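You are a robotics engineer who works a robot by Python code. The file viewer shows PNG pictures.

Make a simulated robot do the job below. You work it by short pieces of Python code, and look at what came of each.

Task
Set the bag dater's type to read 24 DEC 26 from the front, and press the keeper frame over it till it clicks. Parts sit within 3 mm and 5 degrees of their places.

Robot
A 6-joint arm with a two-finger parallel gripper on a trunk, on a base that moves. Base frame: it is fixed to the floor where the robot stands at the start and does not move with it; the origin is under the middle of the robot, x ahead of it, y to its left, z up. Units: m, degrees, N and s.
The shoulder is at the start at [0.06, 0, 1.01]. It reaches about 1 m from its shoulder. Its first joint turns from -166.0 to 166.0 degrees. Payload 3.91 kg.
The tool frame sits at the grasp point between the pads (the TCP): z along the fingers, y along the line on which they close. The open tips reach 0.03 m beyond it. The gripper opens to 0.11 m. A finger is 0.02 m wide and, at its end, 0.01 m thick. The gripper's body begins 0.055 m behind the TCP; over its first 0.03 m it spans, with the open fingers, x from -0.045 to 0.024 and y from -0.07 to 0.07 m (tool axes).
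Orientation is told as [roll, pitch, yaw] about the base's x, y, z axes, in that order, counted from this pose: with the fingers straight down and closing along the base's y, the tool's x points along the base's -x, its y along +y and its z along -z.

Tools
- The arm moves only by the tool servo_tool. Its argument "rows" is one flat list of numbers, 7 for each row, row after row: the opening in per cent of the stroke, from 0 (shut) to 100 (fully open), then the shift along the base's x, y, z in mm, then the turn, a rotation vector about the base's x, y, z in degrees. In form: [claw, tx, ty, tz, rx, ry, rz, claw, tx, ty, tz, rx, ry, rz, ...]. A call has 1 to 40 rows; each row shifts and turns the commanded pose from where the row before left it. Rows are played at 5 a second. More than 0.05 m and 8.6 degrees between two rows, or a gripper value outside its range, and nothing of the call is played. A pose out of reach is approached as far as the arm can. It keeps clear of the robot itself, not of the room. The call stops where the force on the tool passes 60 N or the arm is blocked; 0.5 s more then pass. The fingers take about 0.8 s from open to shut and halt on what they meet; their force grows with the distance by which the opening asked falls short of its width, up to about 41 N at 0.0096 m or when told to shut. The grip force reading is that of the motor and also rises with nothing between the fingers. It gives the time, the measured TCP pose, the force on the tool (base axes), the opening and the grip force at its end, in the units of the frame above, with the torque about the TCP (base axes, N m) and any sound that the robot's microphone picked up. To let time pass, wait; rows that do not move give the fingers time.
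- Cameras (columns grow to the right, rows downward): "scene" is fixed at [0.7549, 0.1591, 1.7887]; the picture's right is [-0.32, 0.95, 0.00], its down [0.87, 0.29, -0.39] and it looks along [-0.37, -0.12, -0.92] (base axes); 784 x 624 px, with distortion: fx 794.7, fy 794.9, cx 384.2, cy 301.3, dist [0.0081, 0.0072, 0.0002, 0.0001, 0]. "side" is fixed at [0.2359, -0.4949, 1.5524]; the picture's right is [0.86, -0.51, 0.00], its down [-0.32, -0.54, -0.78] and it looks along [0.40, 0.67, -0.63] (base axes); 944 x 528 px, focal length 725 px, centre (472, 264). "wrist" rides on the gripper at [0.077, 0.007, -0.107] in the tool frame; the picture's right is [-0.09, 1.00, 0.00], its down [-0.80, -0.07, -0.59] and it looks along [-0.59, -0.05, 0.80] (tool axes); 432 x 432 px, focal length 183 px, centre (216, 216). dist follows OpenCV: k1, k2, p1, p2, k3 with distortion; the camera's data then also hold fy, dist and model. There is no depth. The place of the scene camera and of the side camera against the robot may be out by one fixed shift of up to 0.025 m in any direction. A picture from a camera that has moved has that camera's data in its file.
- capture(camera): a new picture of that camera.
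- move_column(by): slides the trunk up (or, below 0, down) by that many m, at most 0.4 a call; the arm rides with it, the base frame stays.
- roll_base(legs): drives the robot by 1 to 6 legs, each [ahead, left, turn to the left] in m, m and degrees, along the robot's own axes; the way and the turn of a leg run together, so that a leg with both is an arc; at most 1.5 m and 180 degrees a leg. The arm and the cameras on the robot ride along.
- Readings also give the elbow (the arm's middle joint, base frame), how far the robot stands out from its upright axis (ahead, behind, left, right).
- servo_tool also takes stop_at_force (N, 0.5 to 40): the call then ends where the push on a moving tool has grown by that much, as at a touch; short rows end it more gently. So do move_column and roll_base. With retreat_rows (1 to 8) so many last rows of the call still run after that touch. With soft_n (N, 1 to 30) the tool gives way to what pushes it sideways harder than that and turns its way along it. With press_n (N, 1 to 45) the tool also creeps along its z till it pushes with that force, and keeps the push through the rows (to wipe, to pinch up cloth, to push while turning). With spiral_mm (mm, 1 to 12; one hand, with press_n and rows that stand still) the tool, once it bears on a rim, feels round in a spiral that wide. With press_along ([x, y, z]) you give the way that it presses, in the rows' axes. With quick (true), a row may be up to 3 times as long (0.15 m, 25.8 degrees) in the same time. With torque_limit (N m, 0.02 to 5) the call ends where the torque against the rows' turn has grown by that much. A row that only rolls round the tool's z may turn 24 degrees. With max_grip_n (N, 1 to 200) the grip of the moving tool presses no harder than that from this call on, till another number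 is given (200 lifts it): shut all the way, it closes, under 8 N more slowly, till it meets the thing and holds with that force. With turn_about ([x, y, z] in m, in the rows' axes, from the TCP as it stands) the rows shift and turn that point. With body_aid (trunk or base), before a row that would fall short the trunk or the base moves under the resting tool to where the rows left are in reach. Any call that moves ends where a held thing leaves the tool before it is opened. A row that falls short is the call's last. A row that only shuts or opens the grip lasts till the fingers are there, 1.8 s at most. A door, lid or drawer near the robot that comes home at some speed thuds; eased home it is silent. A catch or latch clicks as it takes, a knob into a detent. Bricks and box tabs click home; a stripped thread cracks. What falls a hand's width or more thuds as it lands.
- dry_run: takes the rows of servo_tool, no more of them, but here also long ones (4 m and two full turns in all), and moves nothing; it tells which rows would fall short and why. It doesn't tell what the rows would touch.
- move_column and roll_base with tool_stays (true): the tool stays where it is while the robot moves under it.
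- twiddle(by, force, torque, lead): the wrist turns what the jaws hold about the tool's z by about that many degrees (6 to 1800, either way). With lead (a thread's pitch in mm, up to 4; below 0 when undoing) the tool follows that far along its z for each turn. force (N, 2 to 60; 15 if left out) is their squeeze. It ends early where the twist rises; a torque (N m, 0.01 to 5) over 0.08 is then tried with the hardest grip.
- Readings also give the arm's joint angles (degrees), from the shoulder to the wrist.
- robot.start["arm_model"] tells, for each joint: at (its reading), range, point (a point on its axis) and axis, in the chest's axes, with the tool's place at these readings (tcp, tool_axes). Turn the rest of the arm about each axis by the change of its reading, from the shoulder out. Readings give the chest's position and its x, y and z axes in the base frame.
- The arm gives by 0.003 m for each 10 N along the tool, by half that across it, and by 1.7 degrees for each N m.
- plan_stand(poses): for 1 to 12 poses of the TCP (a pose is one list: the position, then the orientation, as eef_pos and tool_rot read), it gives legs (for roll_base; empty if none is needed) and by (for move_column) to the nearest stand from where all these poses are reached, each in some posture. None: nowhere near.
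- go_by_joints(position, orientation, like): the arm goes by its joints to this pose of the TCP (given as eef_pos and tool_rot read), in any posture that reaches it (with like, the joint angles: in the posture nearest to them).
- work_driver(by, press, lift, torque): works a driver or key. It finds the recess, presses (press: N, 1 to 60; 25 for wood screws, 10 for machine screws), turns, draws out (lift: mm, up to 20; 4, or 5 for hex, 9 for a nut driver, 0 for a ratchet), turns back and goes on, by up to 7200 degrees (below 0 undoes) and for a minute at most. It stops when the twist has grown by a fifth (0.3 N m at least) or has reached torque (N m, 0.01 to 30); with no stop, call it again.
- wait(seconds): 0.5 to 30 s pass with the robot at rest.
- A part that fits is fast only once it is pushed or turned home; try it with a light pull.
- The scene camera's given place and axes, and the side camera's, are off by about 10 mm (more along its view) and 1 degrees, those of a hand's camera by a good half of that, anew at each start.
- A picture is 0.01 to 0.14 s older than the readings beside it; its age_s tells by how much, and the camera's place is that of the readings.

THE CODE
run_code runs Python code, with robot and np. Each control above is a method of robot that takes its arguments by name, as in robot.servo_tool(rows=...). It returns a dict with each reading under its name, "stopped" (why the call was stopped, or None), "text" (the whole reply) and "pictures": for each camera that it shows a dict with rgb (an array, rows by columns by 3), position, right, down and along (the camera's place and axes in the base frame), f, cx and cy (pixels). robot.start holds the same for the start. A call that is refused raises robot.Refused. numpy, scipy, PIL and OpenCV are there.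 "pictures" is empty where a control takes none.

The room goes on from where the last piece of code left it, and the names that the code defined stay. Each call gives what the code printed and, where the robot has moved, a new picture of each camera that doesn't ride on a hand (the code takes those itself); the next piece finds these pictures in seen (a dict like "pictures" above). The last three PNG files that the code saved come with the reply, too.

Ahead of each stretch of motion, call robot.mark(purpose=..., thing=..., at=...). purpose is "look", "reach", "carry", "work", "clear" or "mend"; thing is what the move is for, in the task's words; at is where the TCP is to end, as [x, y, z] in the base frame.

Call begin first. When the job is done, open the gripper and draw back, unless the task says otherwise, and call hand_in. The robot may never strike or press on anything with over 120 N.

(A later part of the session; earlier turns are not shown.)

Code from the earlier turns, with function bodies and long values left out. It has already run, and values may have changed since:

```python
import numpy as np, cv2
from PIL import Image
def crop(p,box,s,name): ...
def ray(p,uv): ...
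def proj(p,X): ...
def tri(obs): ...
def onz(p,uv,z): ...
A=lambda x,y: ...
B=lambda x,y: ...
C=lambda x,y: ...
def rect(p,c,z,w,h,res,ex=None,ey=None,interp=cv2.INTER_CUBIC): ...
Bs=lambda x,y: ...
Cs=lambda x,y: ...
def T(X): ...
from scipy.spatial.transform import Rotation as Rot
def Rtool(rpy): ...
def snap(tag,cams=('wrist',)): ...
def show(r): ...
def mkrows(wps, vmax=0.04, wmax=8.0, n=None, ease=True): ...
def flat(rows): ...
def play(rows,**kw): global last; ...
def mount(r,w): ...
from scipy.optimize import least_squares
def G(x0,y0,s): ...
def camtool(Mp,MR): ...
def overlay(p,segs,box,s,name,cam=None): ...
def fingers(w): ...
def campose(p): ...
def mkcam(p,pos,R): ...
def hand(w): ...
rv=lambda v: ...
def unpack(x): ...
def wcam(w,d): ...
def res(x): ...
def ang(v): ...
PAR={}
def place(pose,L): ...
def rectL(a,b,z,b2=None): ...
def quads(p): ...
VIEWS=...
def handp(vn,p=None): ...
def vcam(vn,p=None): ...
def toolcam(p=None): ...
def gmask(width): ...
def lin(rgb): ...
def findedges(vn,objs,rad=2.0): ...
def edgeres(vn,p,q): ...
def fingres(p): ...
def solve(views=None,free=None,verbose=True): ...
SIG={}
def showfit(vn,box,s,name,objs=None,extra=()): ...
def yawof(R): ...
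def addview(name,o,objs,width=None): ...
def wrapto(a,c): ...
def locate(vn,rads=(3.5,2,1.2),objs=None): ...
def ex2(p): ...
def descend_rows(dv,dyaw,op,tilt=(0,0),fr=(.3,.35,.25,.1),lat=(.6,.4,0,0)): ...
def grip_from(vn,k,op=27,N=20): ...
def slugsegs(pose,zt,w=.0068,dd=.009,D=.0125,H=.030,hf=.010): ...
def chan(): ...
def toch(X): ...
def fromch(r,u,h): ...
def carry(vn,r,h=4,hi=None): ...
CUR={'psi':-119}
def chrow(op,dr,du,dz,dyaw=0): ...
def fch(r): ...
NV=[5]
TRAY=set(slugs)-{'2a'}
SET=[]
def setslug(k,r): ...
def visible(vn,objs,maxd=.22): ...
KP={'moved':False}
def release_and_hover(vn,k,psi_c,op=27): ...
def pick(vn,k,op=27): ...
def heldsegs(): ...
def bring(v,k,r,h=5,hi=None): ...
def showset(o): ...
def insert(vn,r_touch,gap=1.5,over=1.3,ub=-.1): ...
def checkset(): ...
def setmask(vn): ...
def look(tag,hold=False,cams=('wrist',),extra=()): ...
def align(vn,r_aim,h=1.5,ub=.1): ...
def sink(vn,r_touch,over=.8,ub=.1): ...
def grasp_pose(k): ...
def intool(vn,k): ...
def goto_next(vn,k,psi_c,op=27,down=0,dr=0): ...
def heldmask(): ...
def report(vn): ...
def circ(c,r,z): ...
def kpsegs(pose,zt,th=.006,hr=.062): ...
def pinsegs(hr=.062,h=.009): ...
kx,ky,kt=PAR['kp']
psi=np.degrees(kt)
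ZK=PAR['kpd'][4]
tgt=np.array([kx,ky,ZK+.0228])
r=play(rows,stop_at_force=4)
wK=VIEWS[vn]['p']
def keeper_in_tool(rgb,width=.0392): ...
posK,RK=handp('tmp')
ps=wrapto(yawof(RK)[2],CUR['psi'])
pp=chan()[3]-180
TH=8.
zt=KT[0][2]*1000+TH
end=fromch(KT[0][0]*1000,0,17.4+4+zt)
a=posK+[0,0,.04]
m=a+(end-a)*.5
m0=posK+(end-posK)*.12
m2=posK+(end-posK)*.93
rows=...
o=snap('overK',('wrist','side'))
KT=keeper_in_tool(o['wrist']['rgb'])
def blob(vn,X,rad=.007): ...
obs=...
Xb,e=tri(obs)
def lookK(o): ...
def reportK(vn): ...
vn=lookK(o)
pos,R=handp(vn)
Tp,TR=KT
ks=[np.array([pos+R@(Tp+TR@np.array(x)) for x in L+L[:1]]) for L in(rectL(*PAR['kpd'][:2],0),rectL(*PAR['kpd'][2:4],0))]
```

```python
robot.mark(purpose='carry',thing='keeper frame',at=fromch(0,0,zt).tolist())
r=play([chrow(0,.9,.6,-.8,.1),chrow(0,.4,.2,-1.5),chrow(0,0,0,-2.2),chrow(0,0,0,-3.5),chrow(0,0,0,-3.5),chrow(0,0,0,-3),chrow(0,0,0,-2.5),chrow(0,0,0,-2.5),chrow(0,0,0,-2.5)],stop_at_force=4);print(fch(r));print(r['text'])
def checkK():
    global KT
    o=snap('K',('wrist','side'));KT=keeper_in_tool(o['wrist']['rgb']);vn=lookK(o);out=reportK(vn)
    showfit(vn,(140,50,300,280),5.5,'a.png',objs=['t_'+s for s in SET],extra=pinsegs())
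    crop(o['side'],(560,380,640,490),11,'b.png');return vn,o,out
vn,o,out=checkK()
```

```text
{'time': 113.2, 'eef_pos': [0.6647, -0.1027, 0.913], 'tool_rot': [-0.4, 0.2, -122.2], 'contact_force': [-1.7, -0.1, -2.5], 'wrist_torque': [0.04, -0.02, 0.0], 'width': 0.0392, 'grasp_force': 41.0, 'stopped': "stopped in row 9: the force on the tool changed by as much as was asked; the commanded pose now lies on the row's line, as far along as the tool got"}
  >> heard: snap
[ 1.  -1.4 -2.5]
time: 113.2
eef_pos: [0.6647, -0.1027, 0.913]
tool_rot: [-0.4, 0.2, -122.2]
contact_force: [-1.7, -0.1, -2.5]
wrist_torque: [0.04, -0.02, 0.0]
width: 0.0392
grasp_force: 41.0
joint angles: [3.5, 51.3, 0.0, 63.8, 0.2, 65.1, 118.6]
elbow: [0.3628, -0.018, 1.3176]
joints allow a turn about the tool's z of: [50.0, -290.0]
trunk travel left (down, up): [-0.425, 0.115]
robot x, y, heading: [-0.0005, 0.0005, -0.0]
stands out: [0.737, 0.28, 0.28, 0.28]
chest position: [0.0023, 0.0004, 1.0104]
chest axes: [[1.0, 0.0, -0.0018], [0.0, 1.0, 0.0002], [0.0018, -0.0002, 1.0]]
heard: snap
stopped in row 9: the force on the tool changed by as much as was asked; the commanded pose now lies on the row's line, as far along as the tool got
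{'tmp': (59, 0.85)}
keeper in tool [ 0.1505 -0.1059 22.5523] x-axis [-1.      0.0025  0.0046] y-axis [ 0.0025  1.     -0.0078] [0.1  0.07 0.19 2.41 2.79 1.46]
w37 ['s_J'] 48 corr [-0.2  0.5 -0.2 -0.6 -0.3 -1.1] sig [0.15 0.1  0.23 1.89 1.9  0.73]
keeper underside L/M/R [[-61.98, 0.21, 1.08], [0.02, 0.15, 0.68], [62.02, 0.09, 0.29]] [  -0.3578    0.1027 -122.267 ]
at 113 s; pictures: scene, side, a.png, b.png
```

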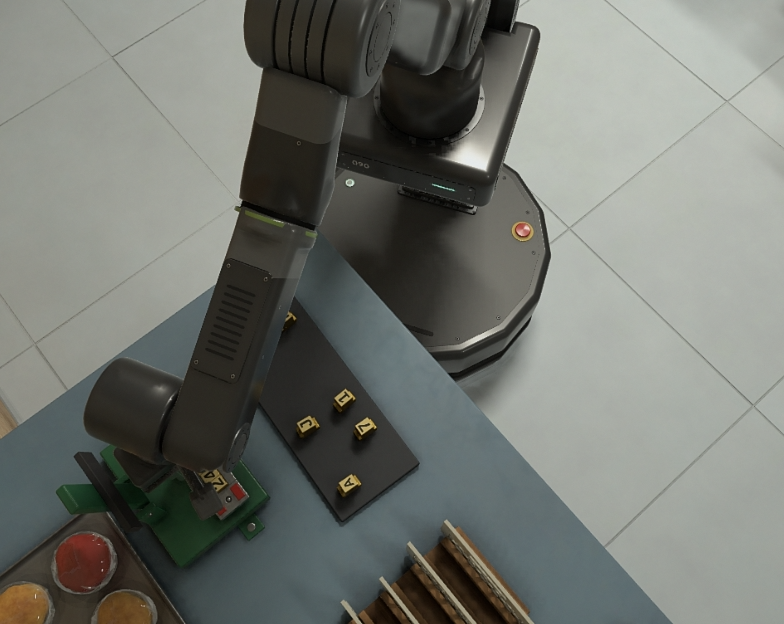

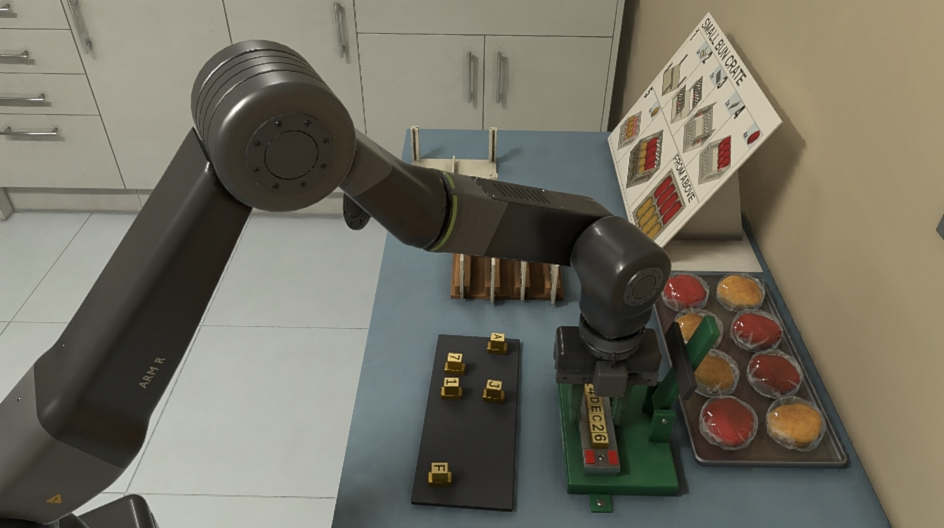

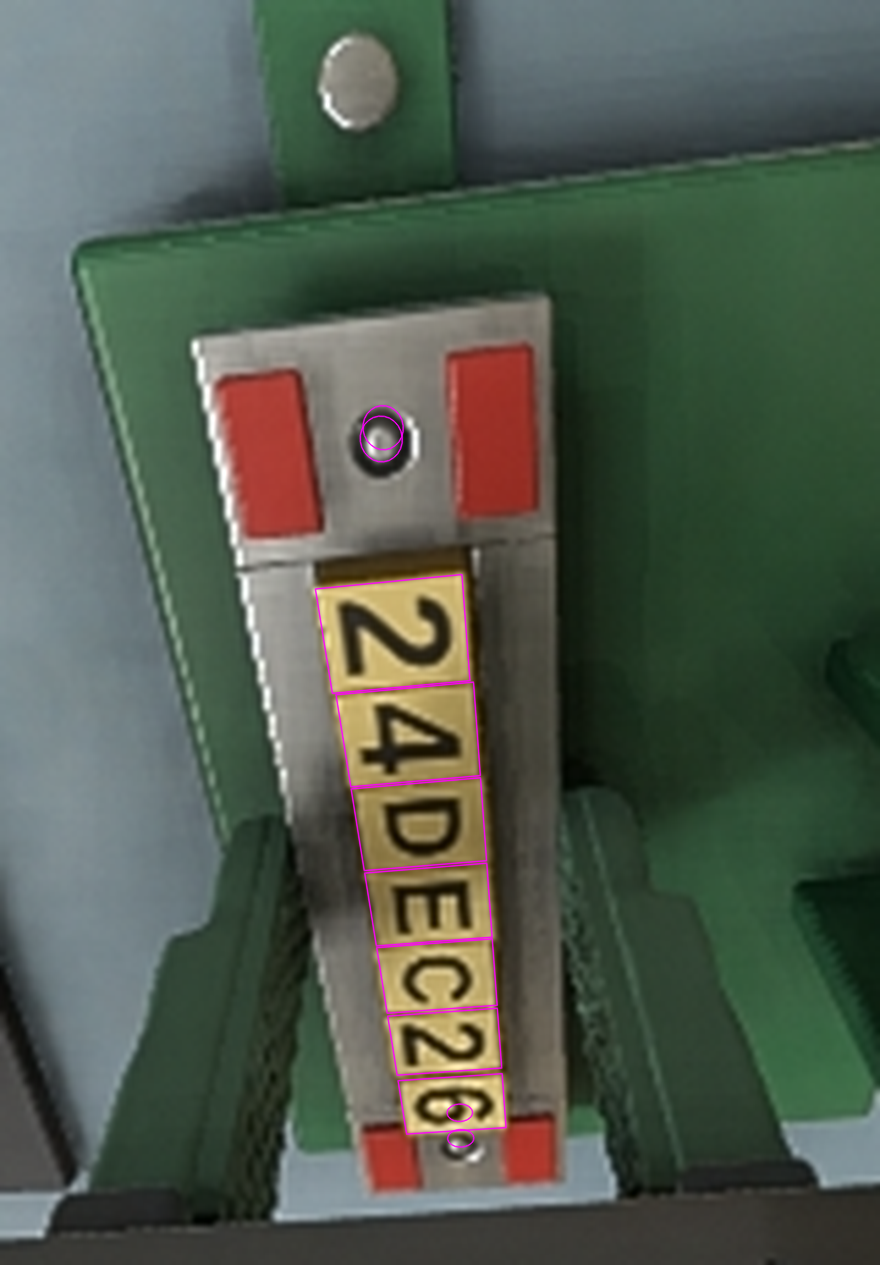

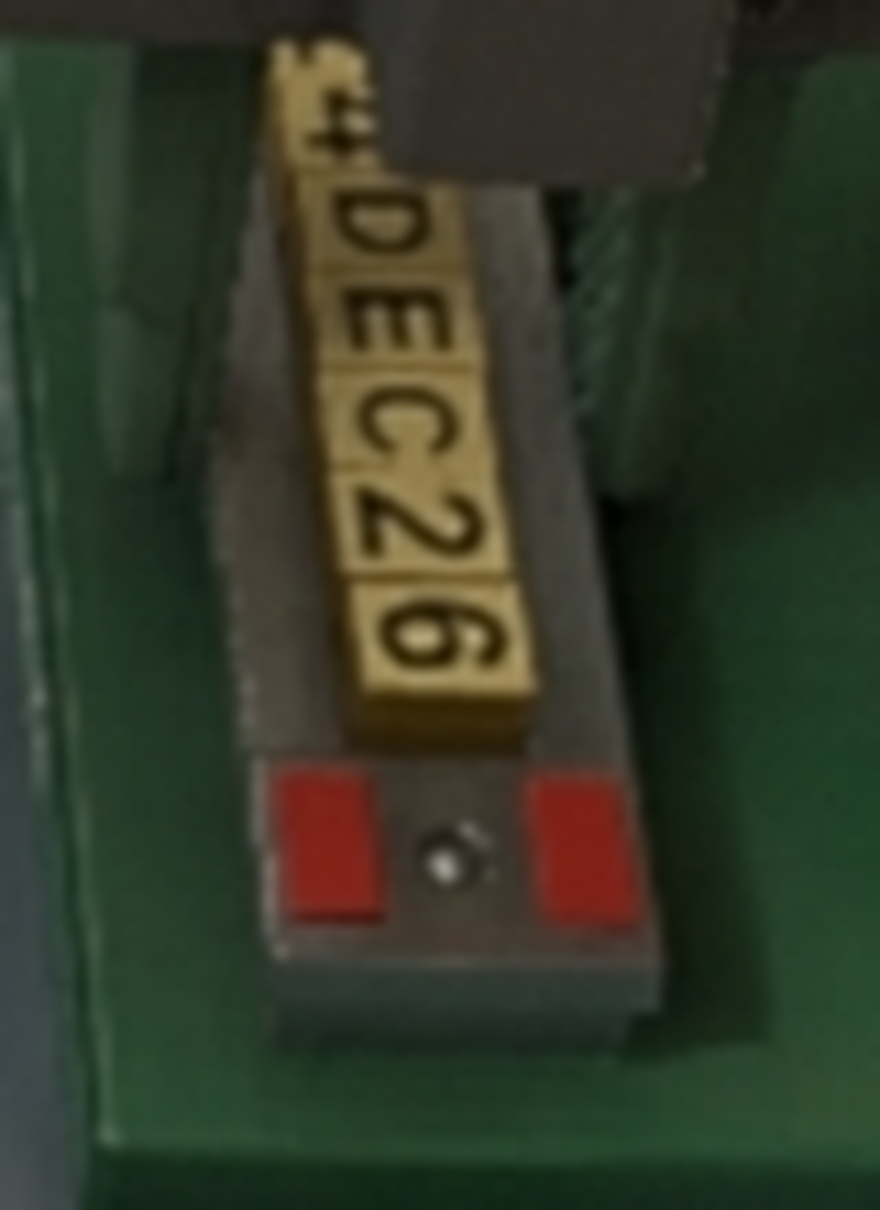

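```python
robot.mark(purpose='work',thing='keeper frame',at=fromch(0,0,zt-.3).tolist())
r=play([chrow(0,0,0,-1.5)]*5,stop_at_force=20);print(fch(r));print(r['text'])
vn,o,out=checkK()
```

```text
{'time': 114.4, 'eef_pos': [0.6647, -0.1027, 0.913], 'tool_rot': [-0.3, 0.0, -122.2], 'contact_force': [-2.7, 1.4, 14.5], 'wrist_torque': [-0.02, 0.14, -0.04], 'width': 0.0392, 'grasp_force': 41.0, 'stopped': None}
[ 0.2 -3.  14.5]
time: 114.4
eef_pos: [0.6647, -0.1027, 0.913]
tool_rot: [-0.3, 0.0, -122.2]
contact_force: [-2.7, 1.4, 14.5]
wrist_torque: [-0.02, 0.14, -0.04]
width: 0.0392
grasp_force: 41.0
joint angles: [3.6, 51.6, 0.0, 63.5, 0.3, 65.2, 118.5]
elbow: [0.3646, -0.0201, 1.3175]
joints allow a turn about the tool's z of: [50.0, -290.0]
trunk travel left (down, up): [-0.425, 0.115]
robot x, y, heading: [-0.0005, 0.0005, -0.0]
stands out: [0.737, 0.28, 0.28, 0.28]
chest position: [0.0006, -0.0002, 1.011]
chest axes: [[1.0, 0.0002, -0.0004], [-0.0002, 1.0, -0.0001], [0.0004, 0.0001, 1.0]]
{'tmp': (59, 0.82)}
keeper in tool [ 0.1445 -0.1205 22.5498] x-axis [-1.      0.0025  0.0047] y-axis [ 0.0024  1.     -0.008 ] [0.1  0.07 0.19 2.4  2.78 1.45]
w38 ['s_J'] 48 corr [-0.2  0.5 -0.2 -0.5 -0.3 -1.1] sig [0.15 0.1  0.23 1.89 1.9  0.73]
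keeper underside L/M/R [[-61.99, 0.22, 1.12], [0.01, 0.16, 0.71], [62.01, 0.1, 0.3]] [  -0.3509    0.1147 -122.2621]
at 114 s; pictures: scene, side, a.png, b.png
```

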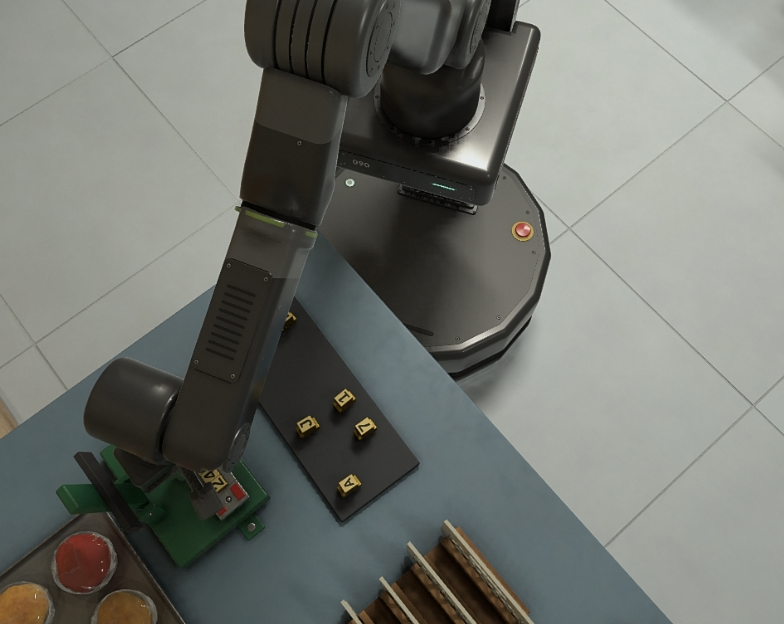

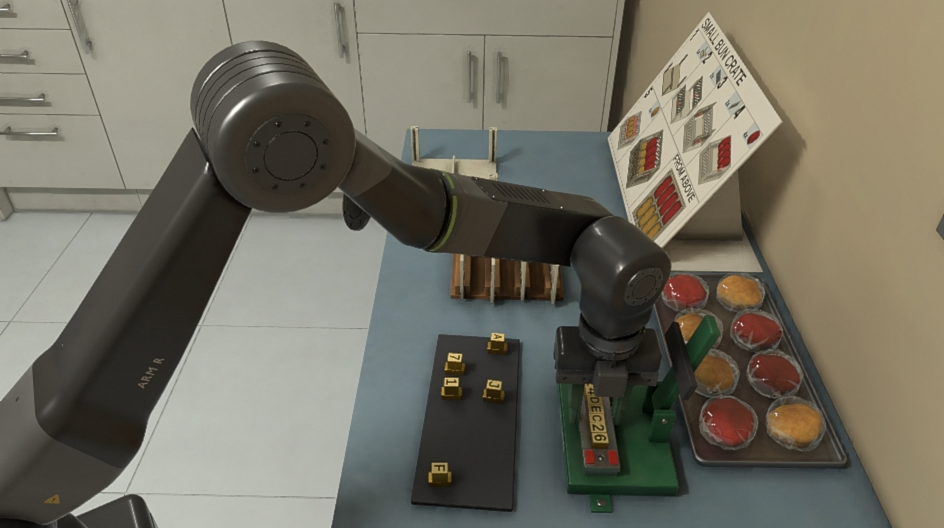

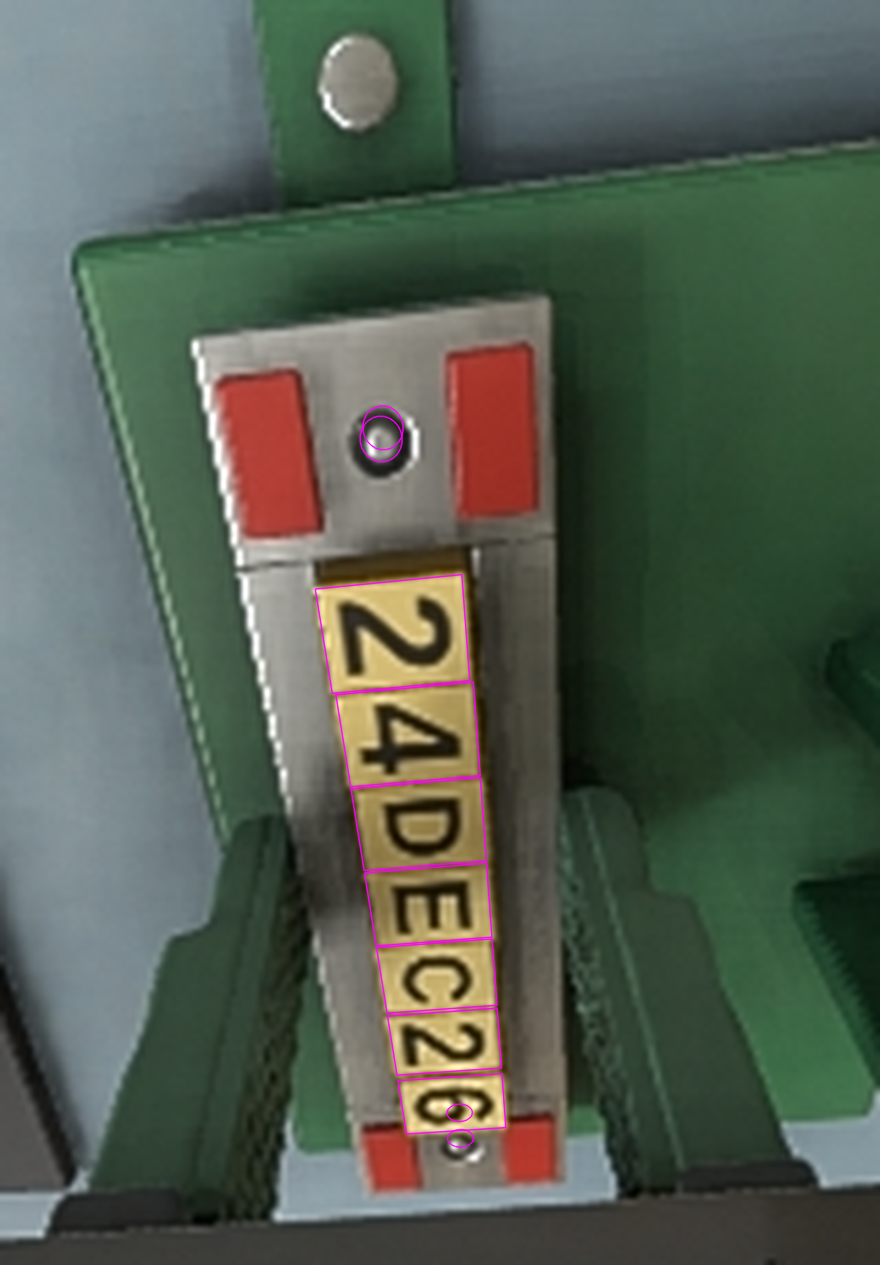

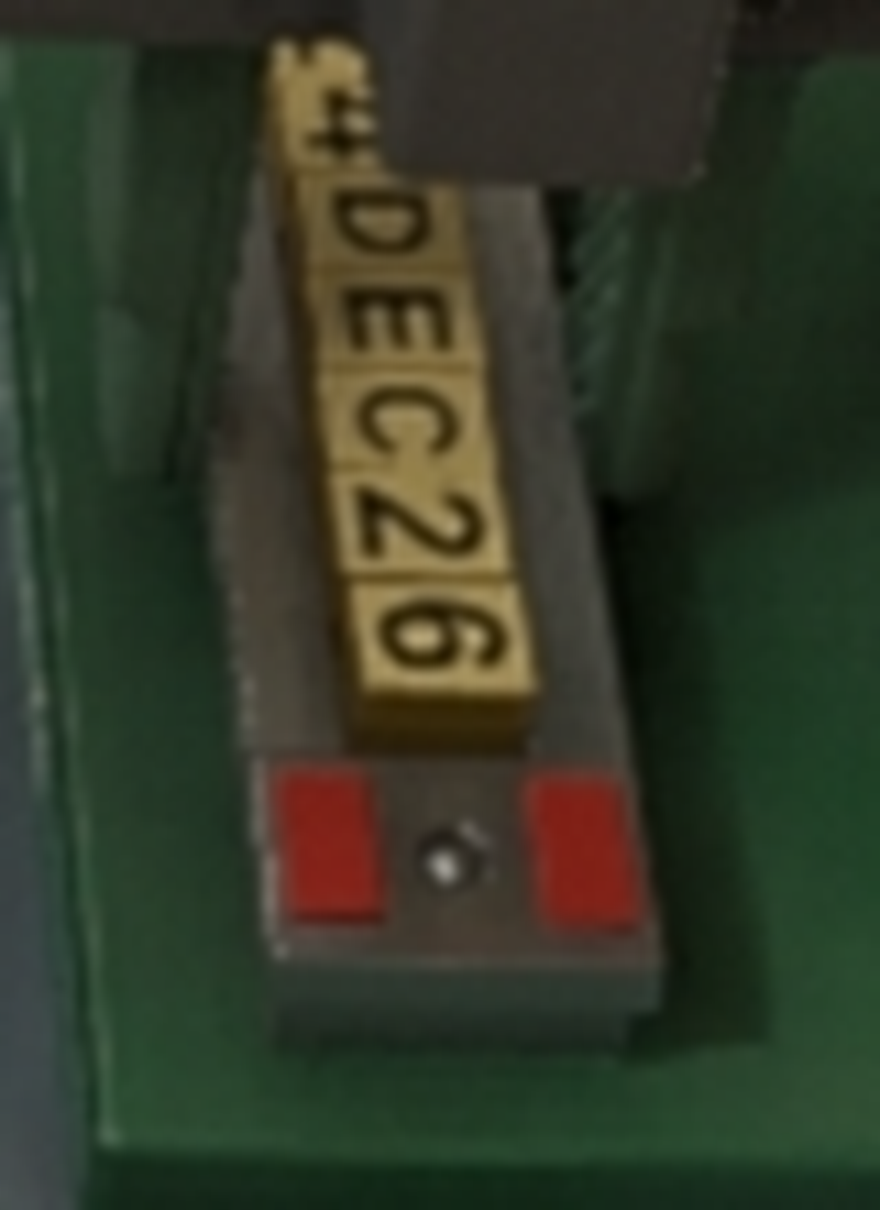

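```python
robot.mark(purpose='work',thing='keeper frame',at=fromch(0,0,zt+.5).tolist())
r=play([chrow(0,0,0,2.5),chrow(0,0,0,2.5),chrow(0,0,0,2.5),chrow(0,0,0,1.3),chrow(0,0,0,1.0)]);print(fch(r));print(r['text'])
vn,o,out=checkK()
```

```text
{'time': 115.6, 'eef_pos': [0.6647, -0.1027, 0.913], 'tool_rot': [-0.4, 0.1, -122.2], 'contact_force': [0.1, -1.6, -8.7], 'wrist_torque': [0.04, -0.04, 0.03], 'width': 0.0392, 'grasp_force': 40.8, 'stopped': None}
[ 1.3  0.9 -8.7]
time: 115.6
eef_pos: [0.6647, -0.1027, 0.913]
tool_rot: [-0.4, 0.1, -122.2]
contact_force: [0.1, -1.6, -8.7]
wrist_torque: [0.04, -0.04, 0.03]
width: 0.0392
grasp_force: 40.8
joint angles: [3.5, 51.2, 0.0, 64.0, 0.2, 65.0, 118.6]
elbow: [0.3645, -0.0175, 1.3196]
joints allow a turn about the tool's z of: [50.0, -290.0]
trunk travel left (down, up): [-0.425, 0.115]
robot x, y, heading: [-0.0005, 0.0005, -0.0]
stands out: [0.737, 0.28, 0.28, 0.28]
chest position: [0.003, -0.0007, 1.0093]
chest axes: [[1.0, 0.0001, -0.0024], [-0.0001, 1.0, 0.0003], [0.0024, -0.0003, 1.0]]
{'tmp': (58, 0.86)}
keeper in tool [ 0.1368 -0.1188 22.5769] x-axis [-1.      0.0022  0.0045] y-axis [ 0.0022  1.     -0.0079] [0.1  0.07 0.19 2.42 2.79 1.48]
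w39 ['s_J'] 48 corr [-0.2  0.6 -0.2 -0.6 -0.4 -1. ] sig [0.15 0.1  0.23 1.89 1.9  0.73]
keeper underside L/M/R [[-61.99, 0.21, 1.08], [0.01, 0.14, 0.69], [62.01, 0.06, 0.29]] [  -0.35      0.104  -122.2588]
at 116 s; pictures: scene, side, a.png, b.png
```

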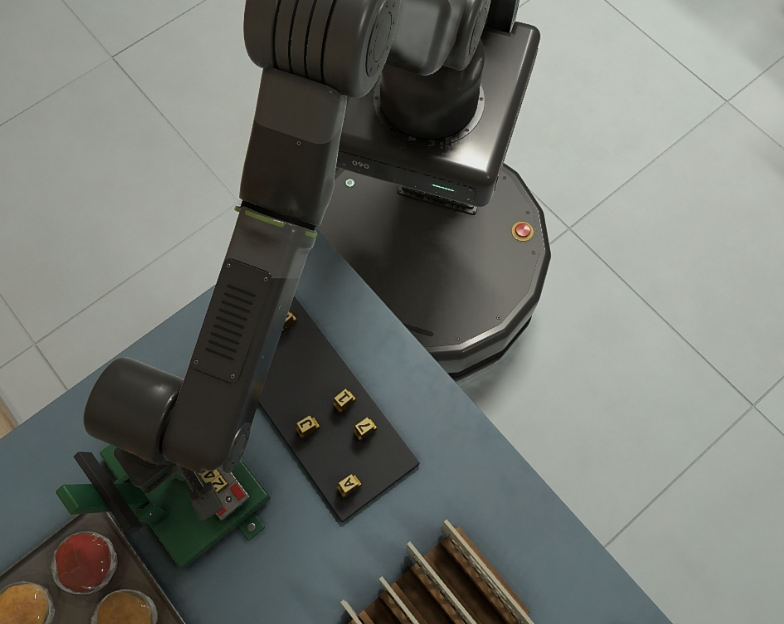

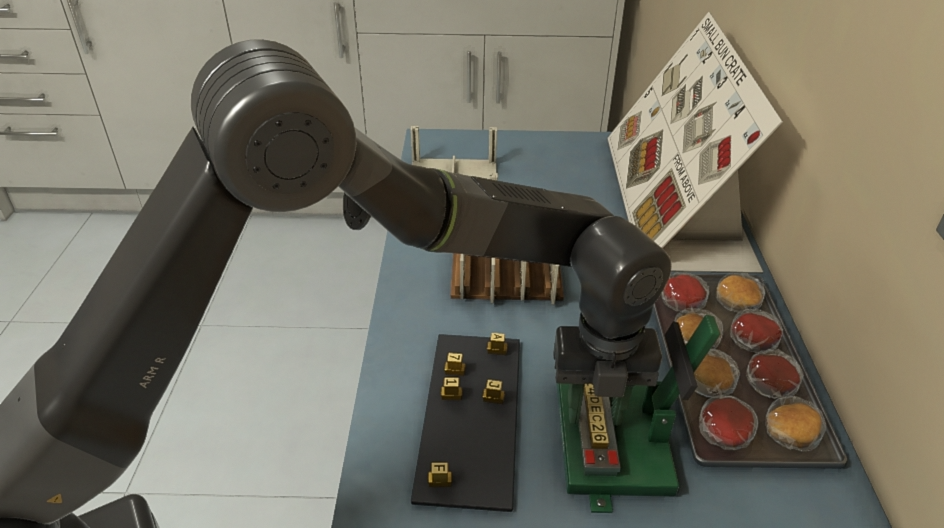

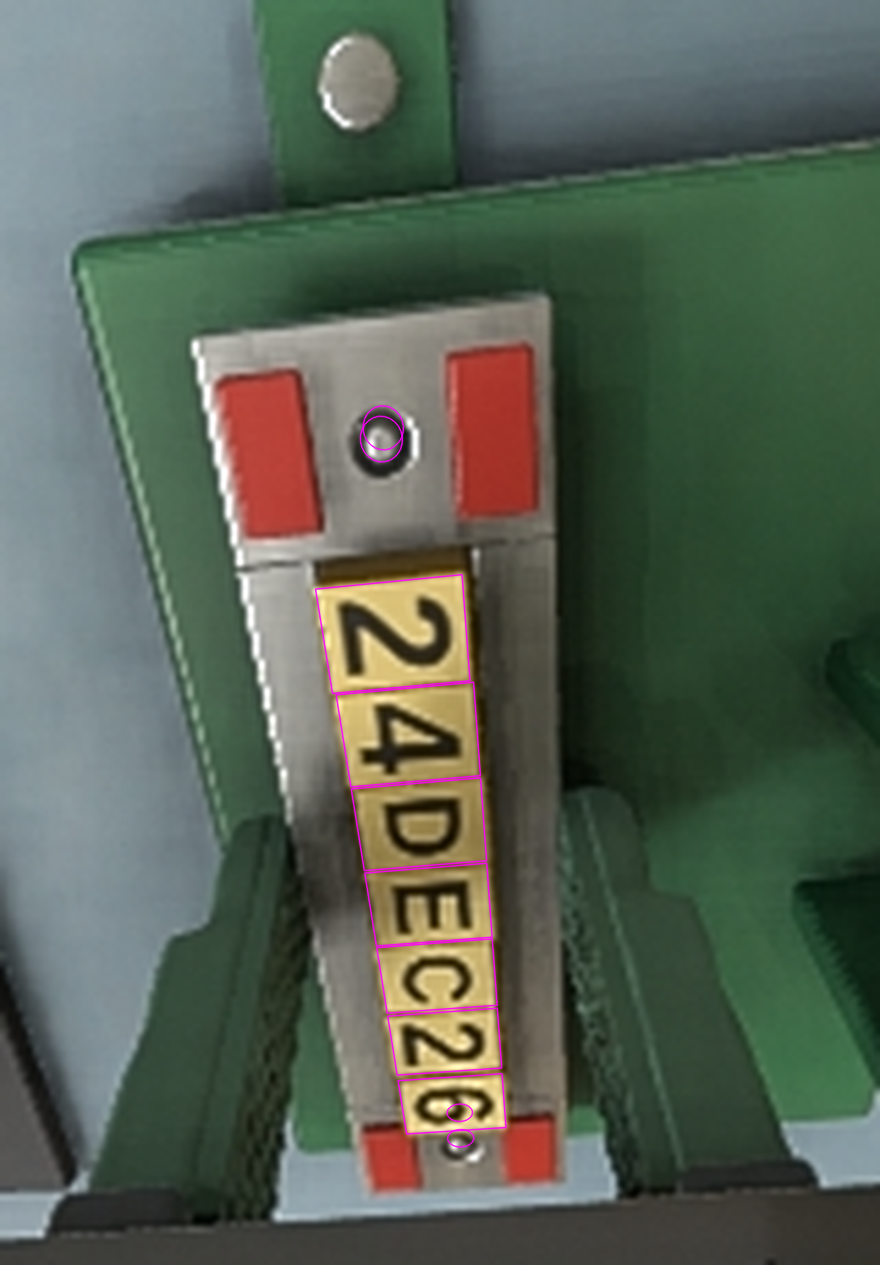

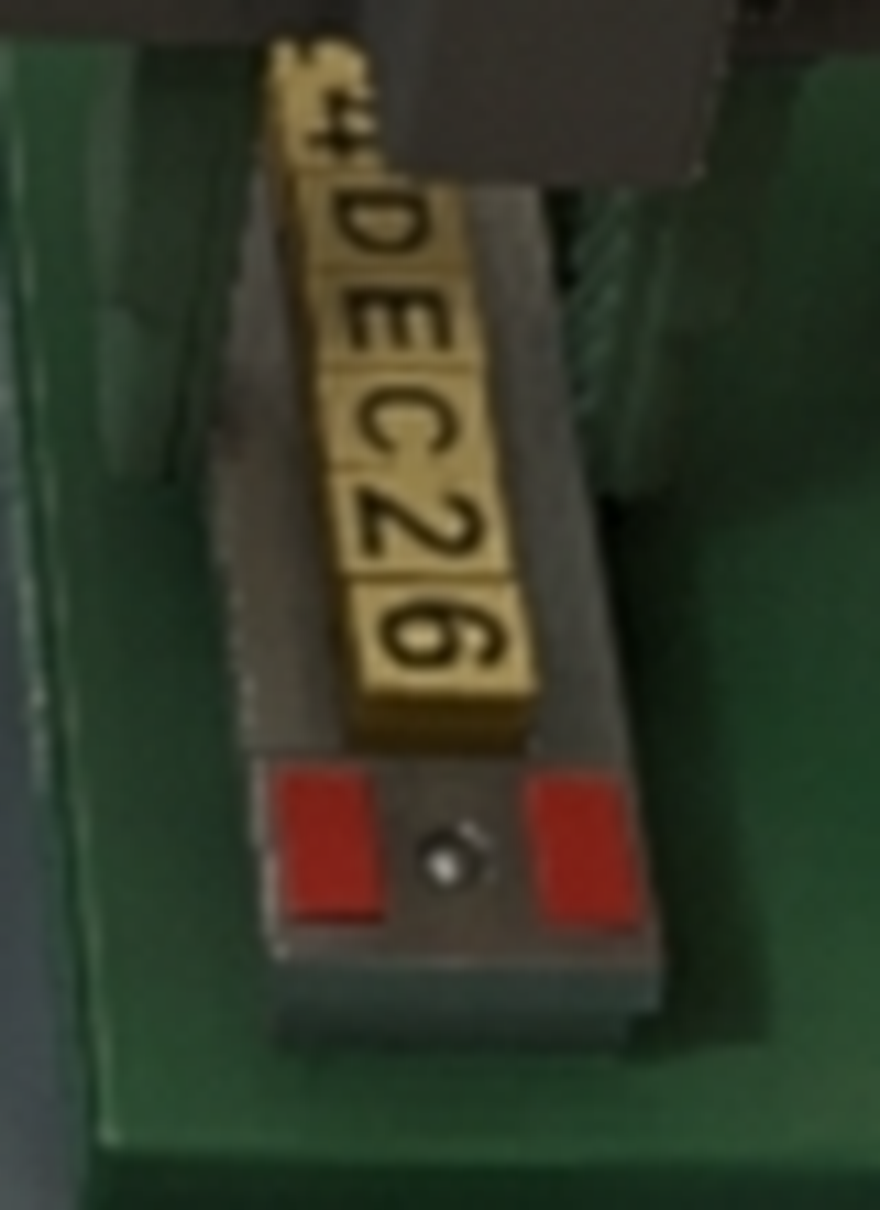

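```python
pos,R=handp(vn);ps=wrapto(yawof(R)[2],CUR['psi'])
end=fromch(0,-150,165)
robot.mark(purpose='clear',thing='keeper frame',at=end.tolist())
play([chrow(0,0,0,-2),[52/1.1,0,0,0,0,0,0]],max_grip_n=200)
a=pos+[0,0,.024];m=fromch(0,-50,105)
play([[52/1.1,0,0,8,0,0,0],[52/1.1,0,0,16,0,0,0]]+mkrows([(*a,ps,52),(*m,ps,56),(*end,ps,110)],vmax=.035))
o=snap('end',('wrist','side','scene'))
c=vcam('sc');o_,a_,b_,_=chan();c['rgb']=o['scene']['rgb']
Image.fromarray(rect(c,o_,PAR['zset'][0],.2,.1,.00016,a_,b_)).save('a.png')
crop(o['side'],(545,350,690,520),6.5,'b.png')
crop(o['wrist'],(0,0,432,300),3,'c.png')
```

```text
{'time': 116.7, 'eef_pos': [0.6665, -0.1013, 0.9143], 'tool_rot': [-0.4, 0.0, -122.2], 'contact_force': [0.6, 0.3, -0.2], 'wrist_torque': [-0.01, 0.03, 0.01], 'width': 0.0522, 'grasp_force': 0.0, 'stopped': None}
{'time': 119.1, 'eef_pos': [0.539, -0.022, 1.0473], 'tool_rot': [-0.2, 0.5, -122.2], 'contact_force': [0.2, 0.1, 0.8], 'wrist_torque': [-0.01, 0.02, -0.01], 'width': 0.11, 'grasp_force': 0.1, 'stopped': None}
at 119 s; pictures: scene, side, a.png, b.png, c.png
```

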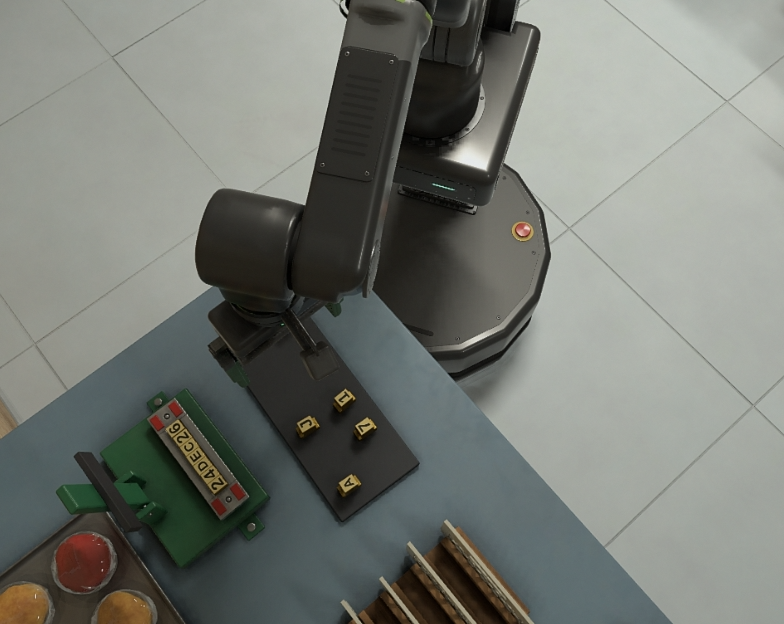

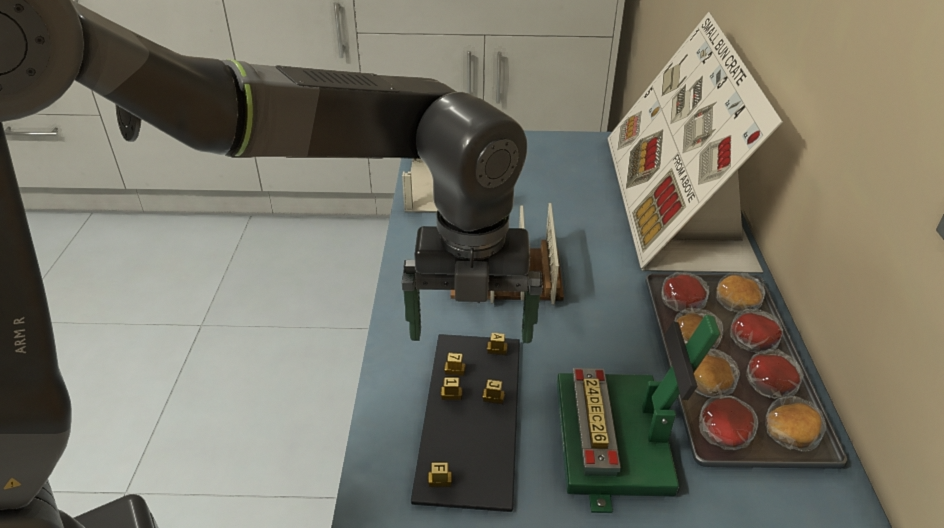

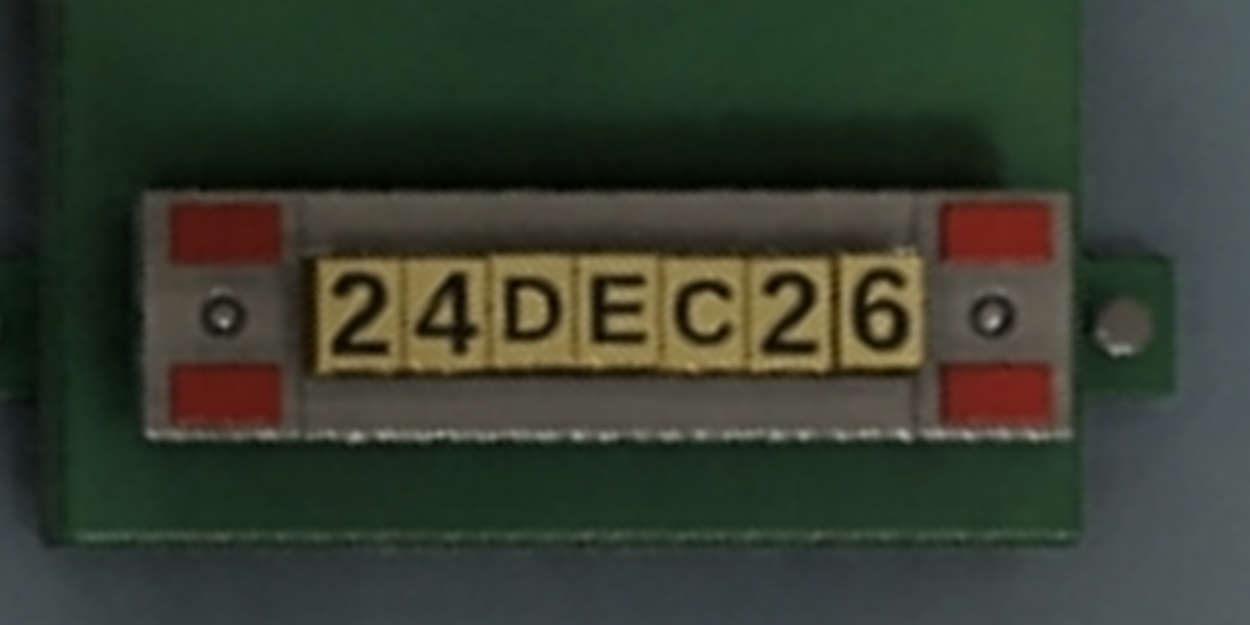

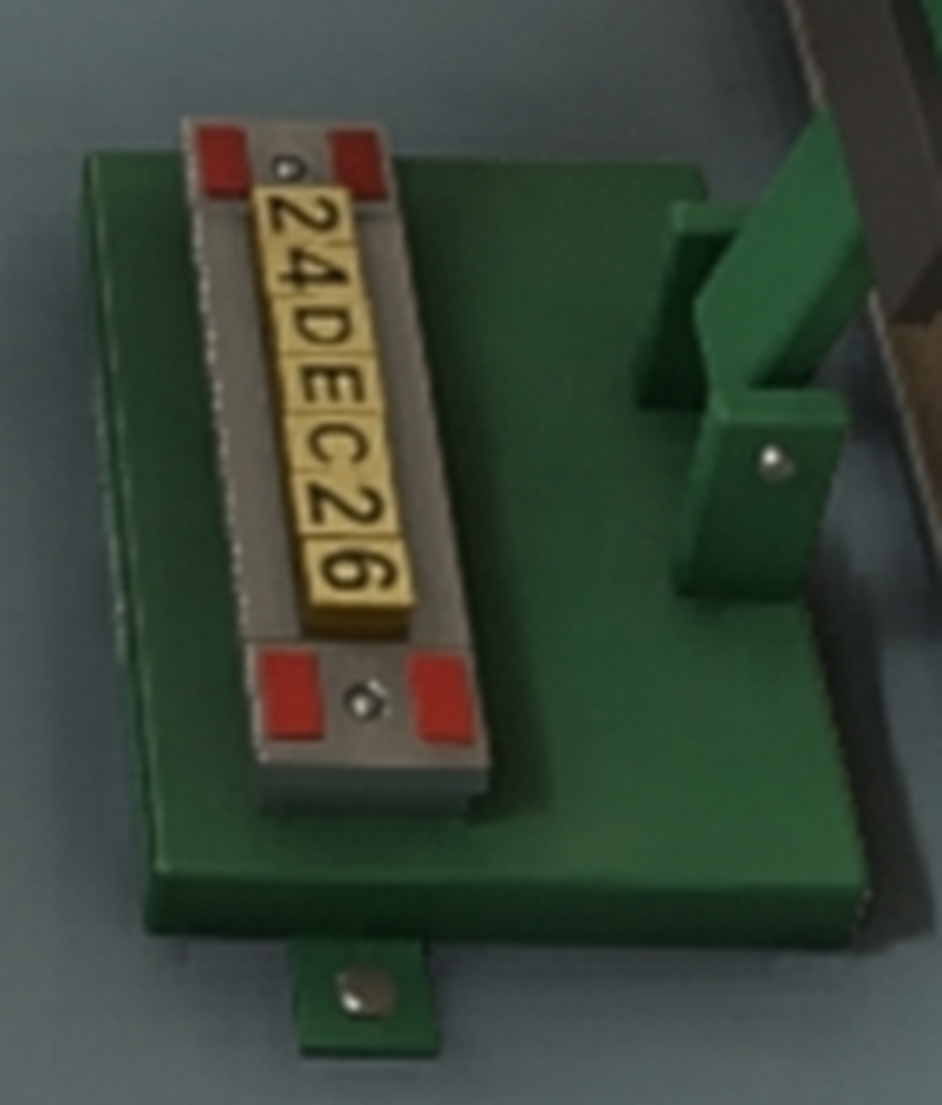

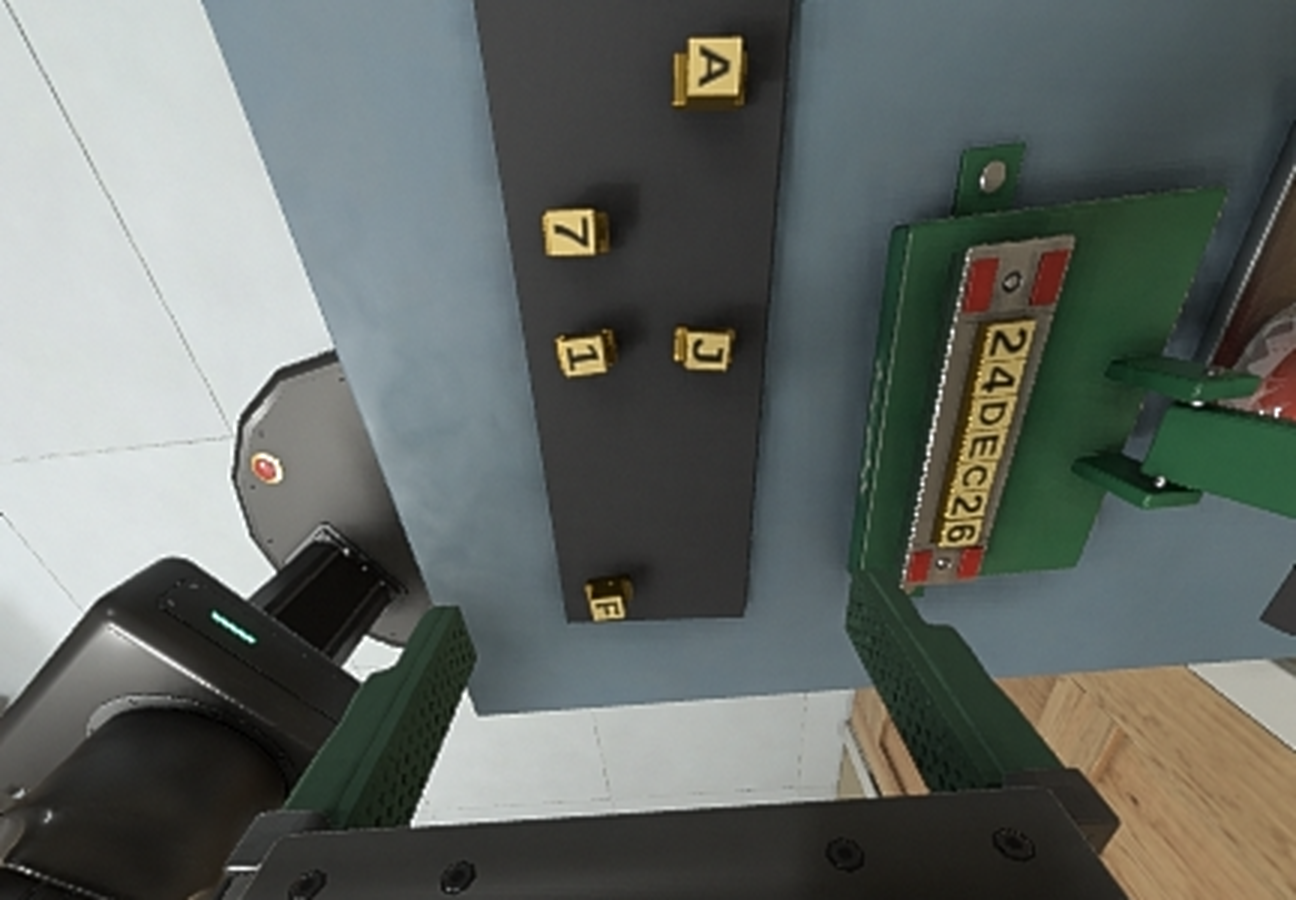

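Request:
hand_in()

```text
Handed in.
```

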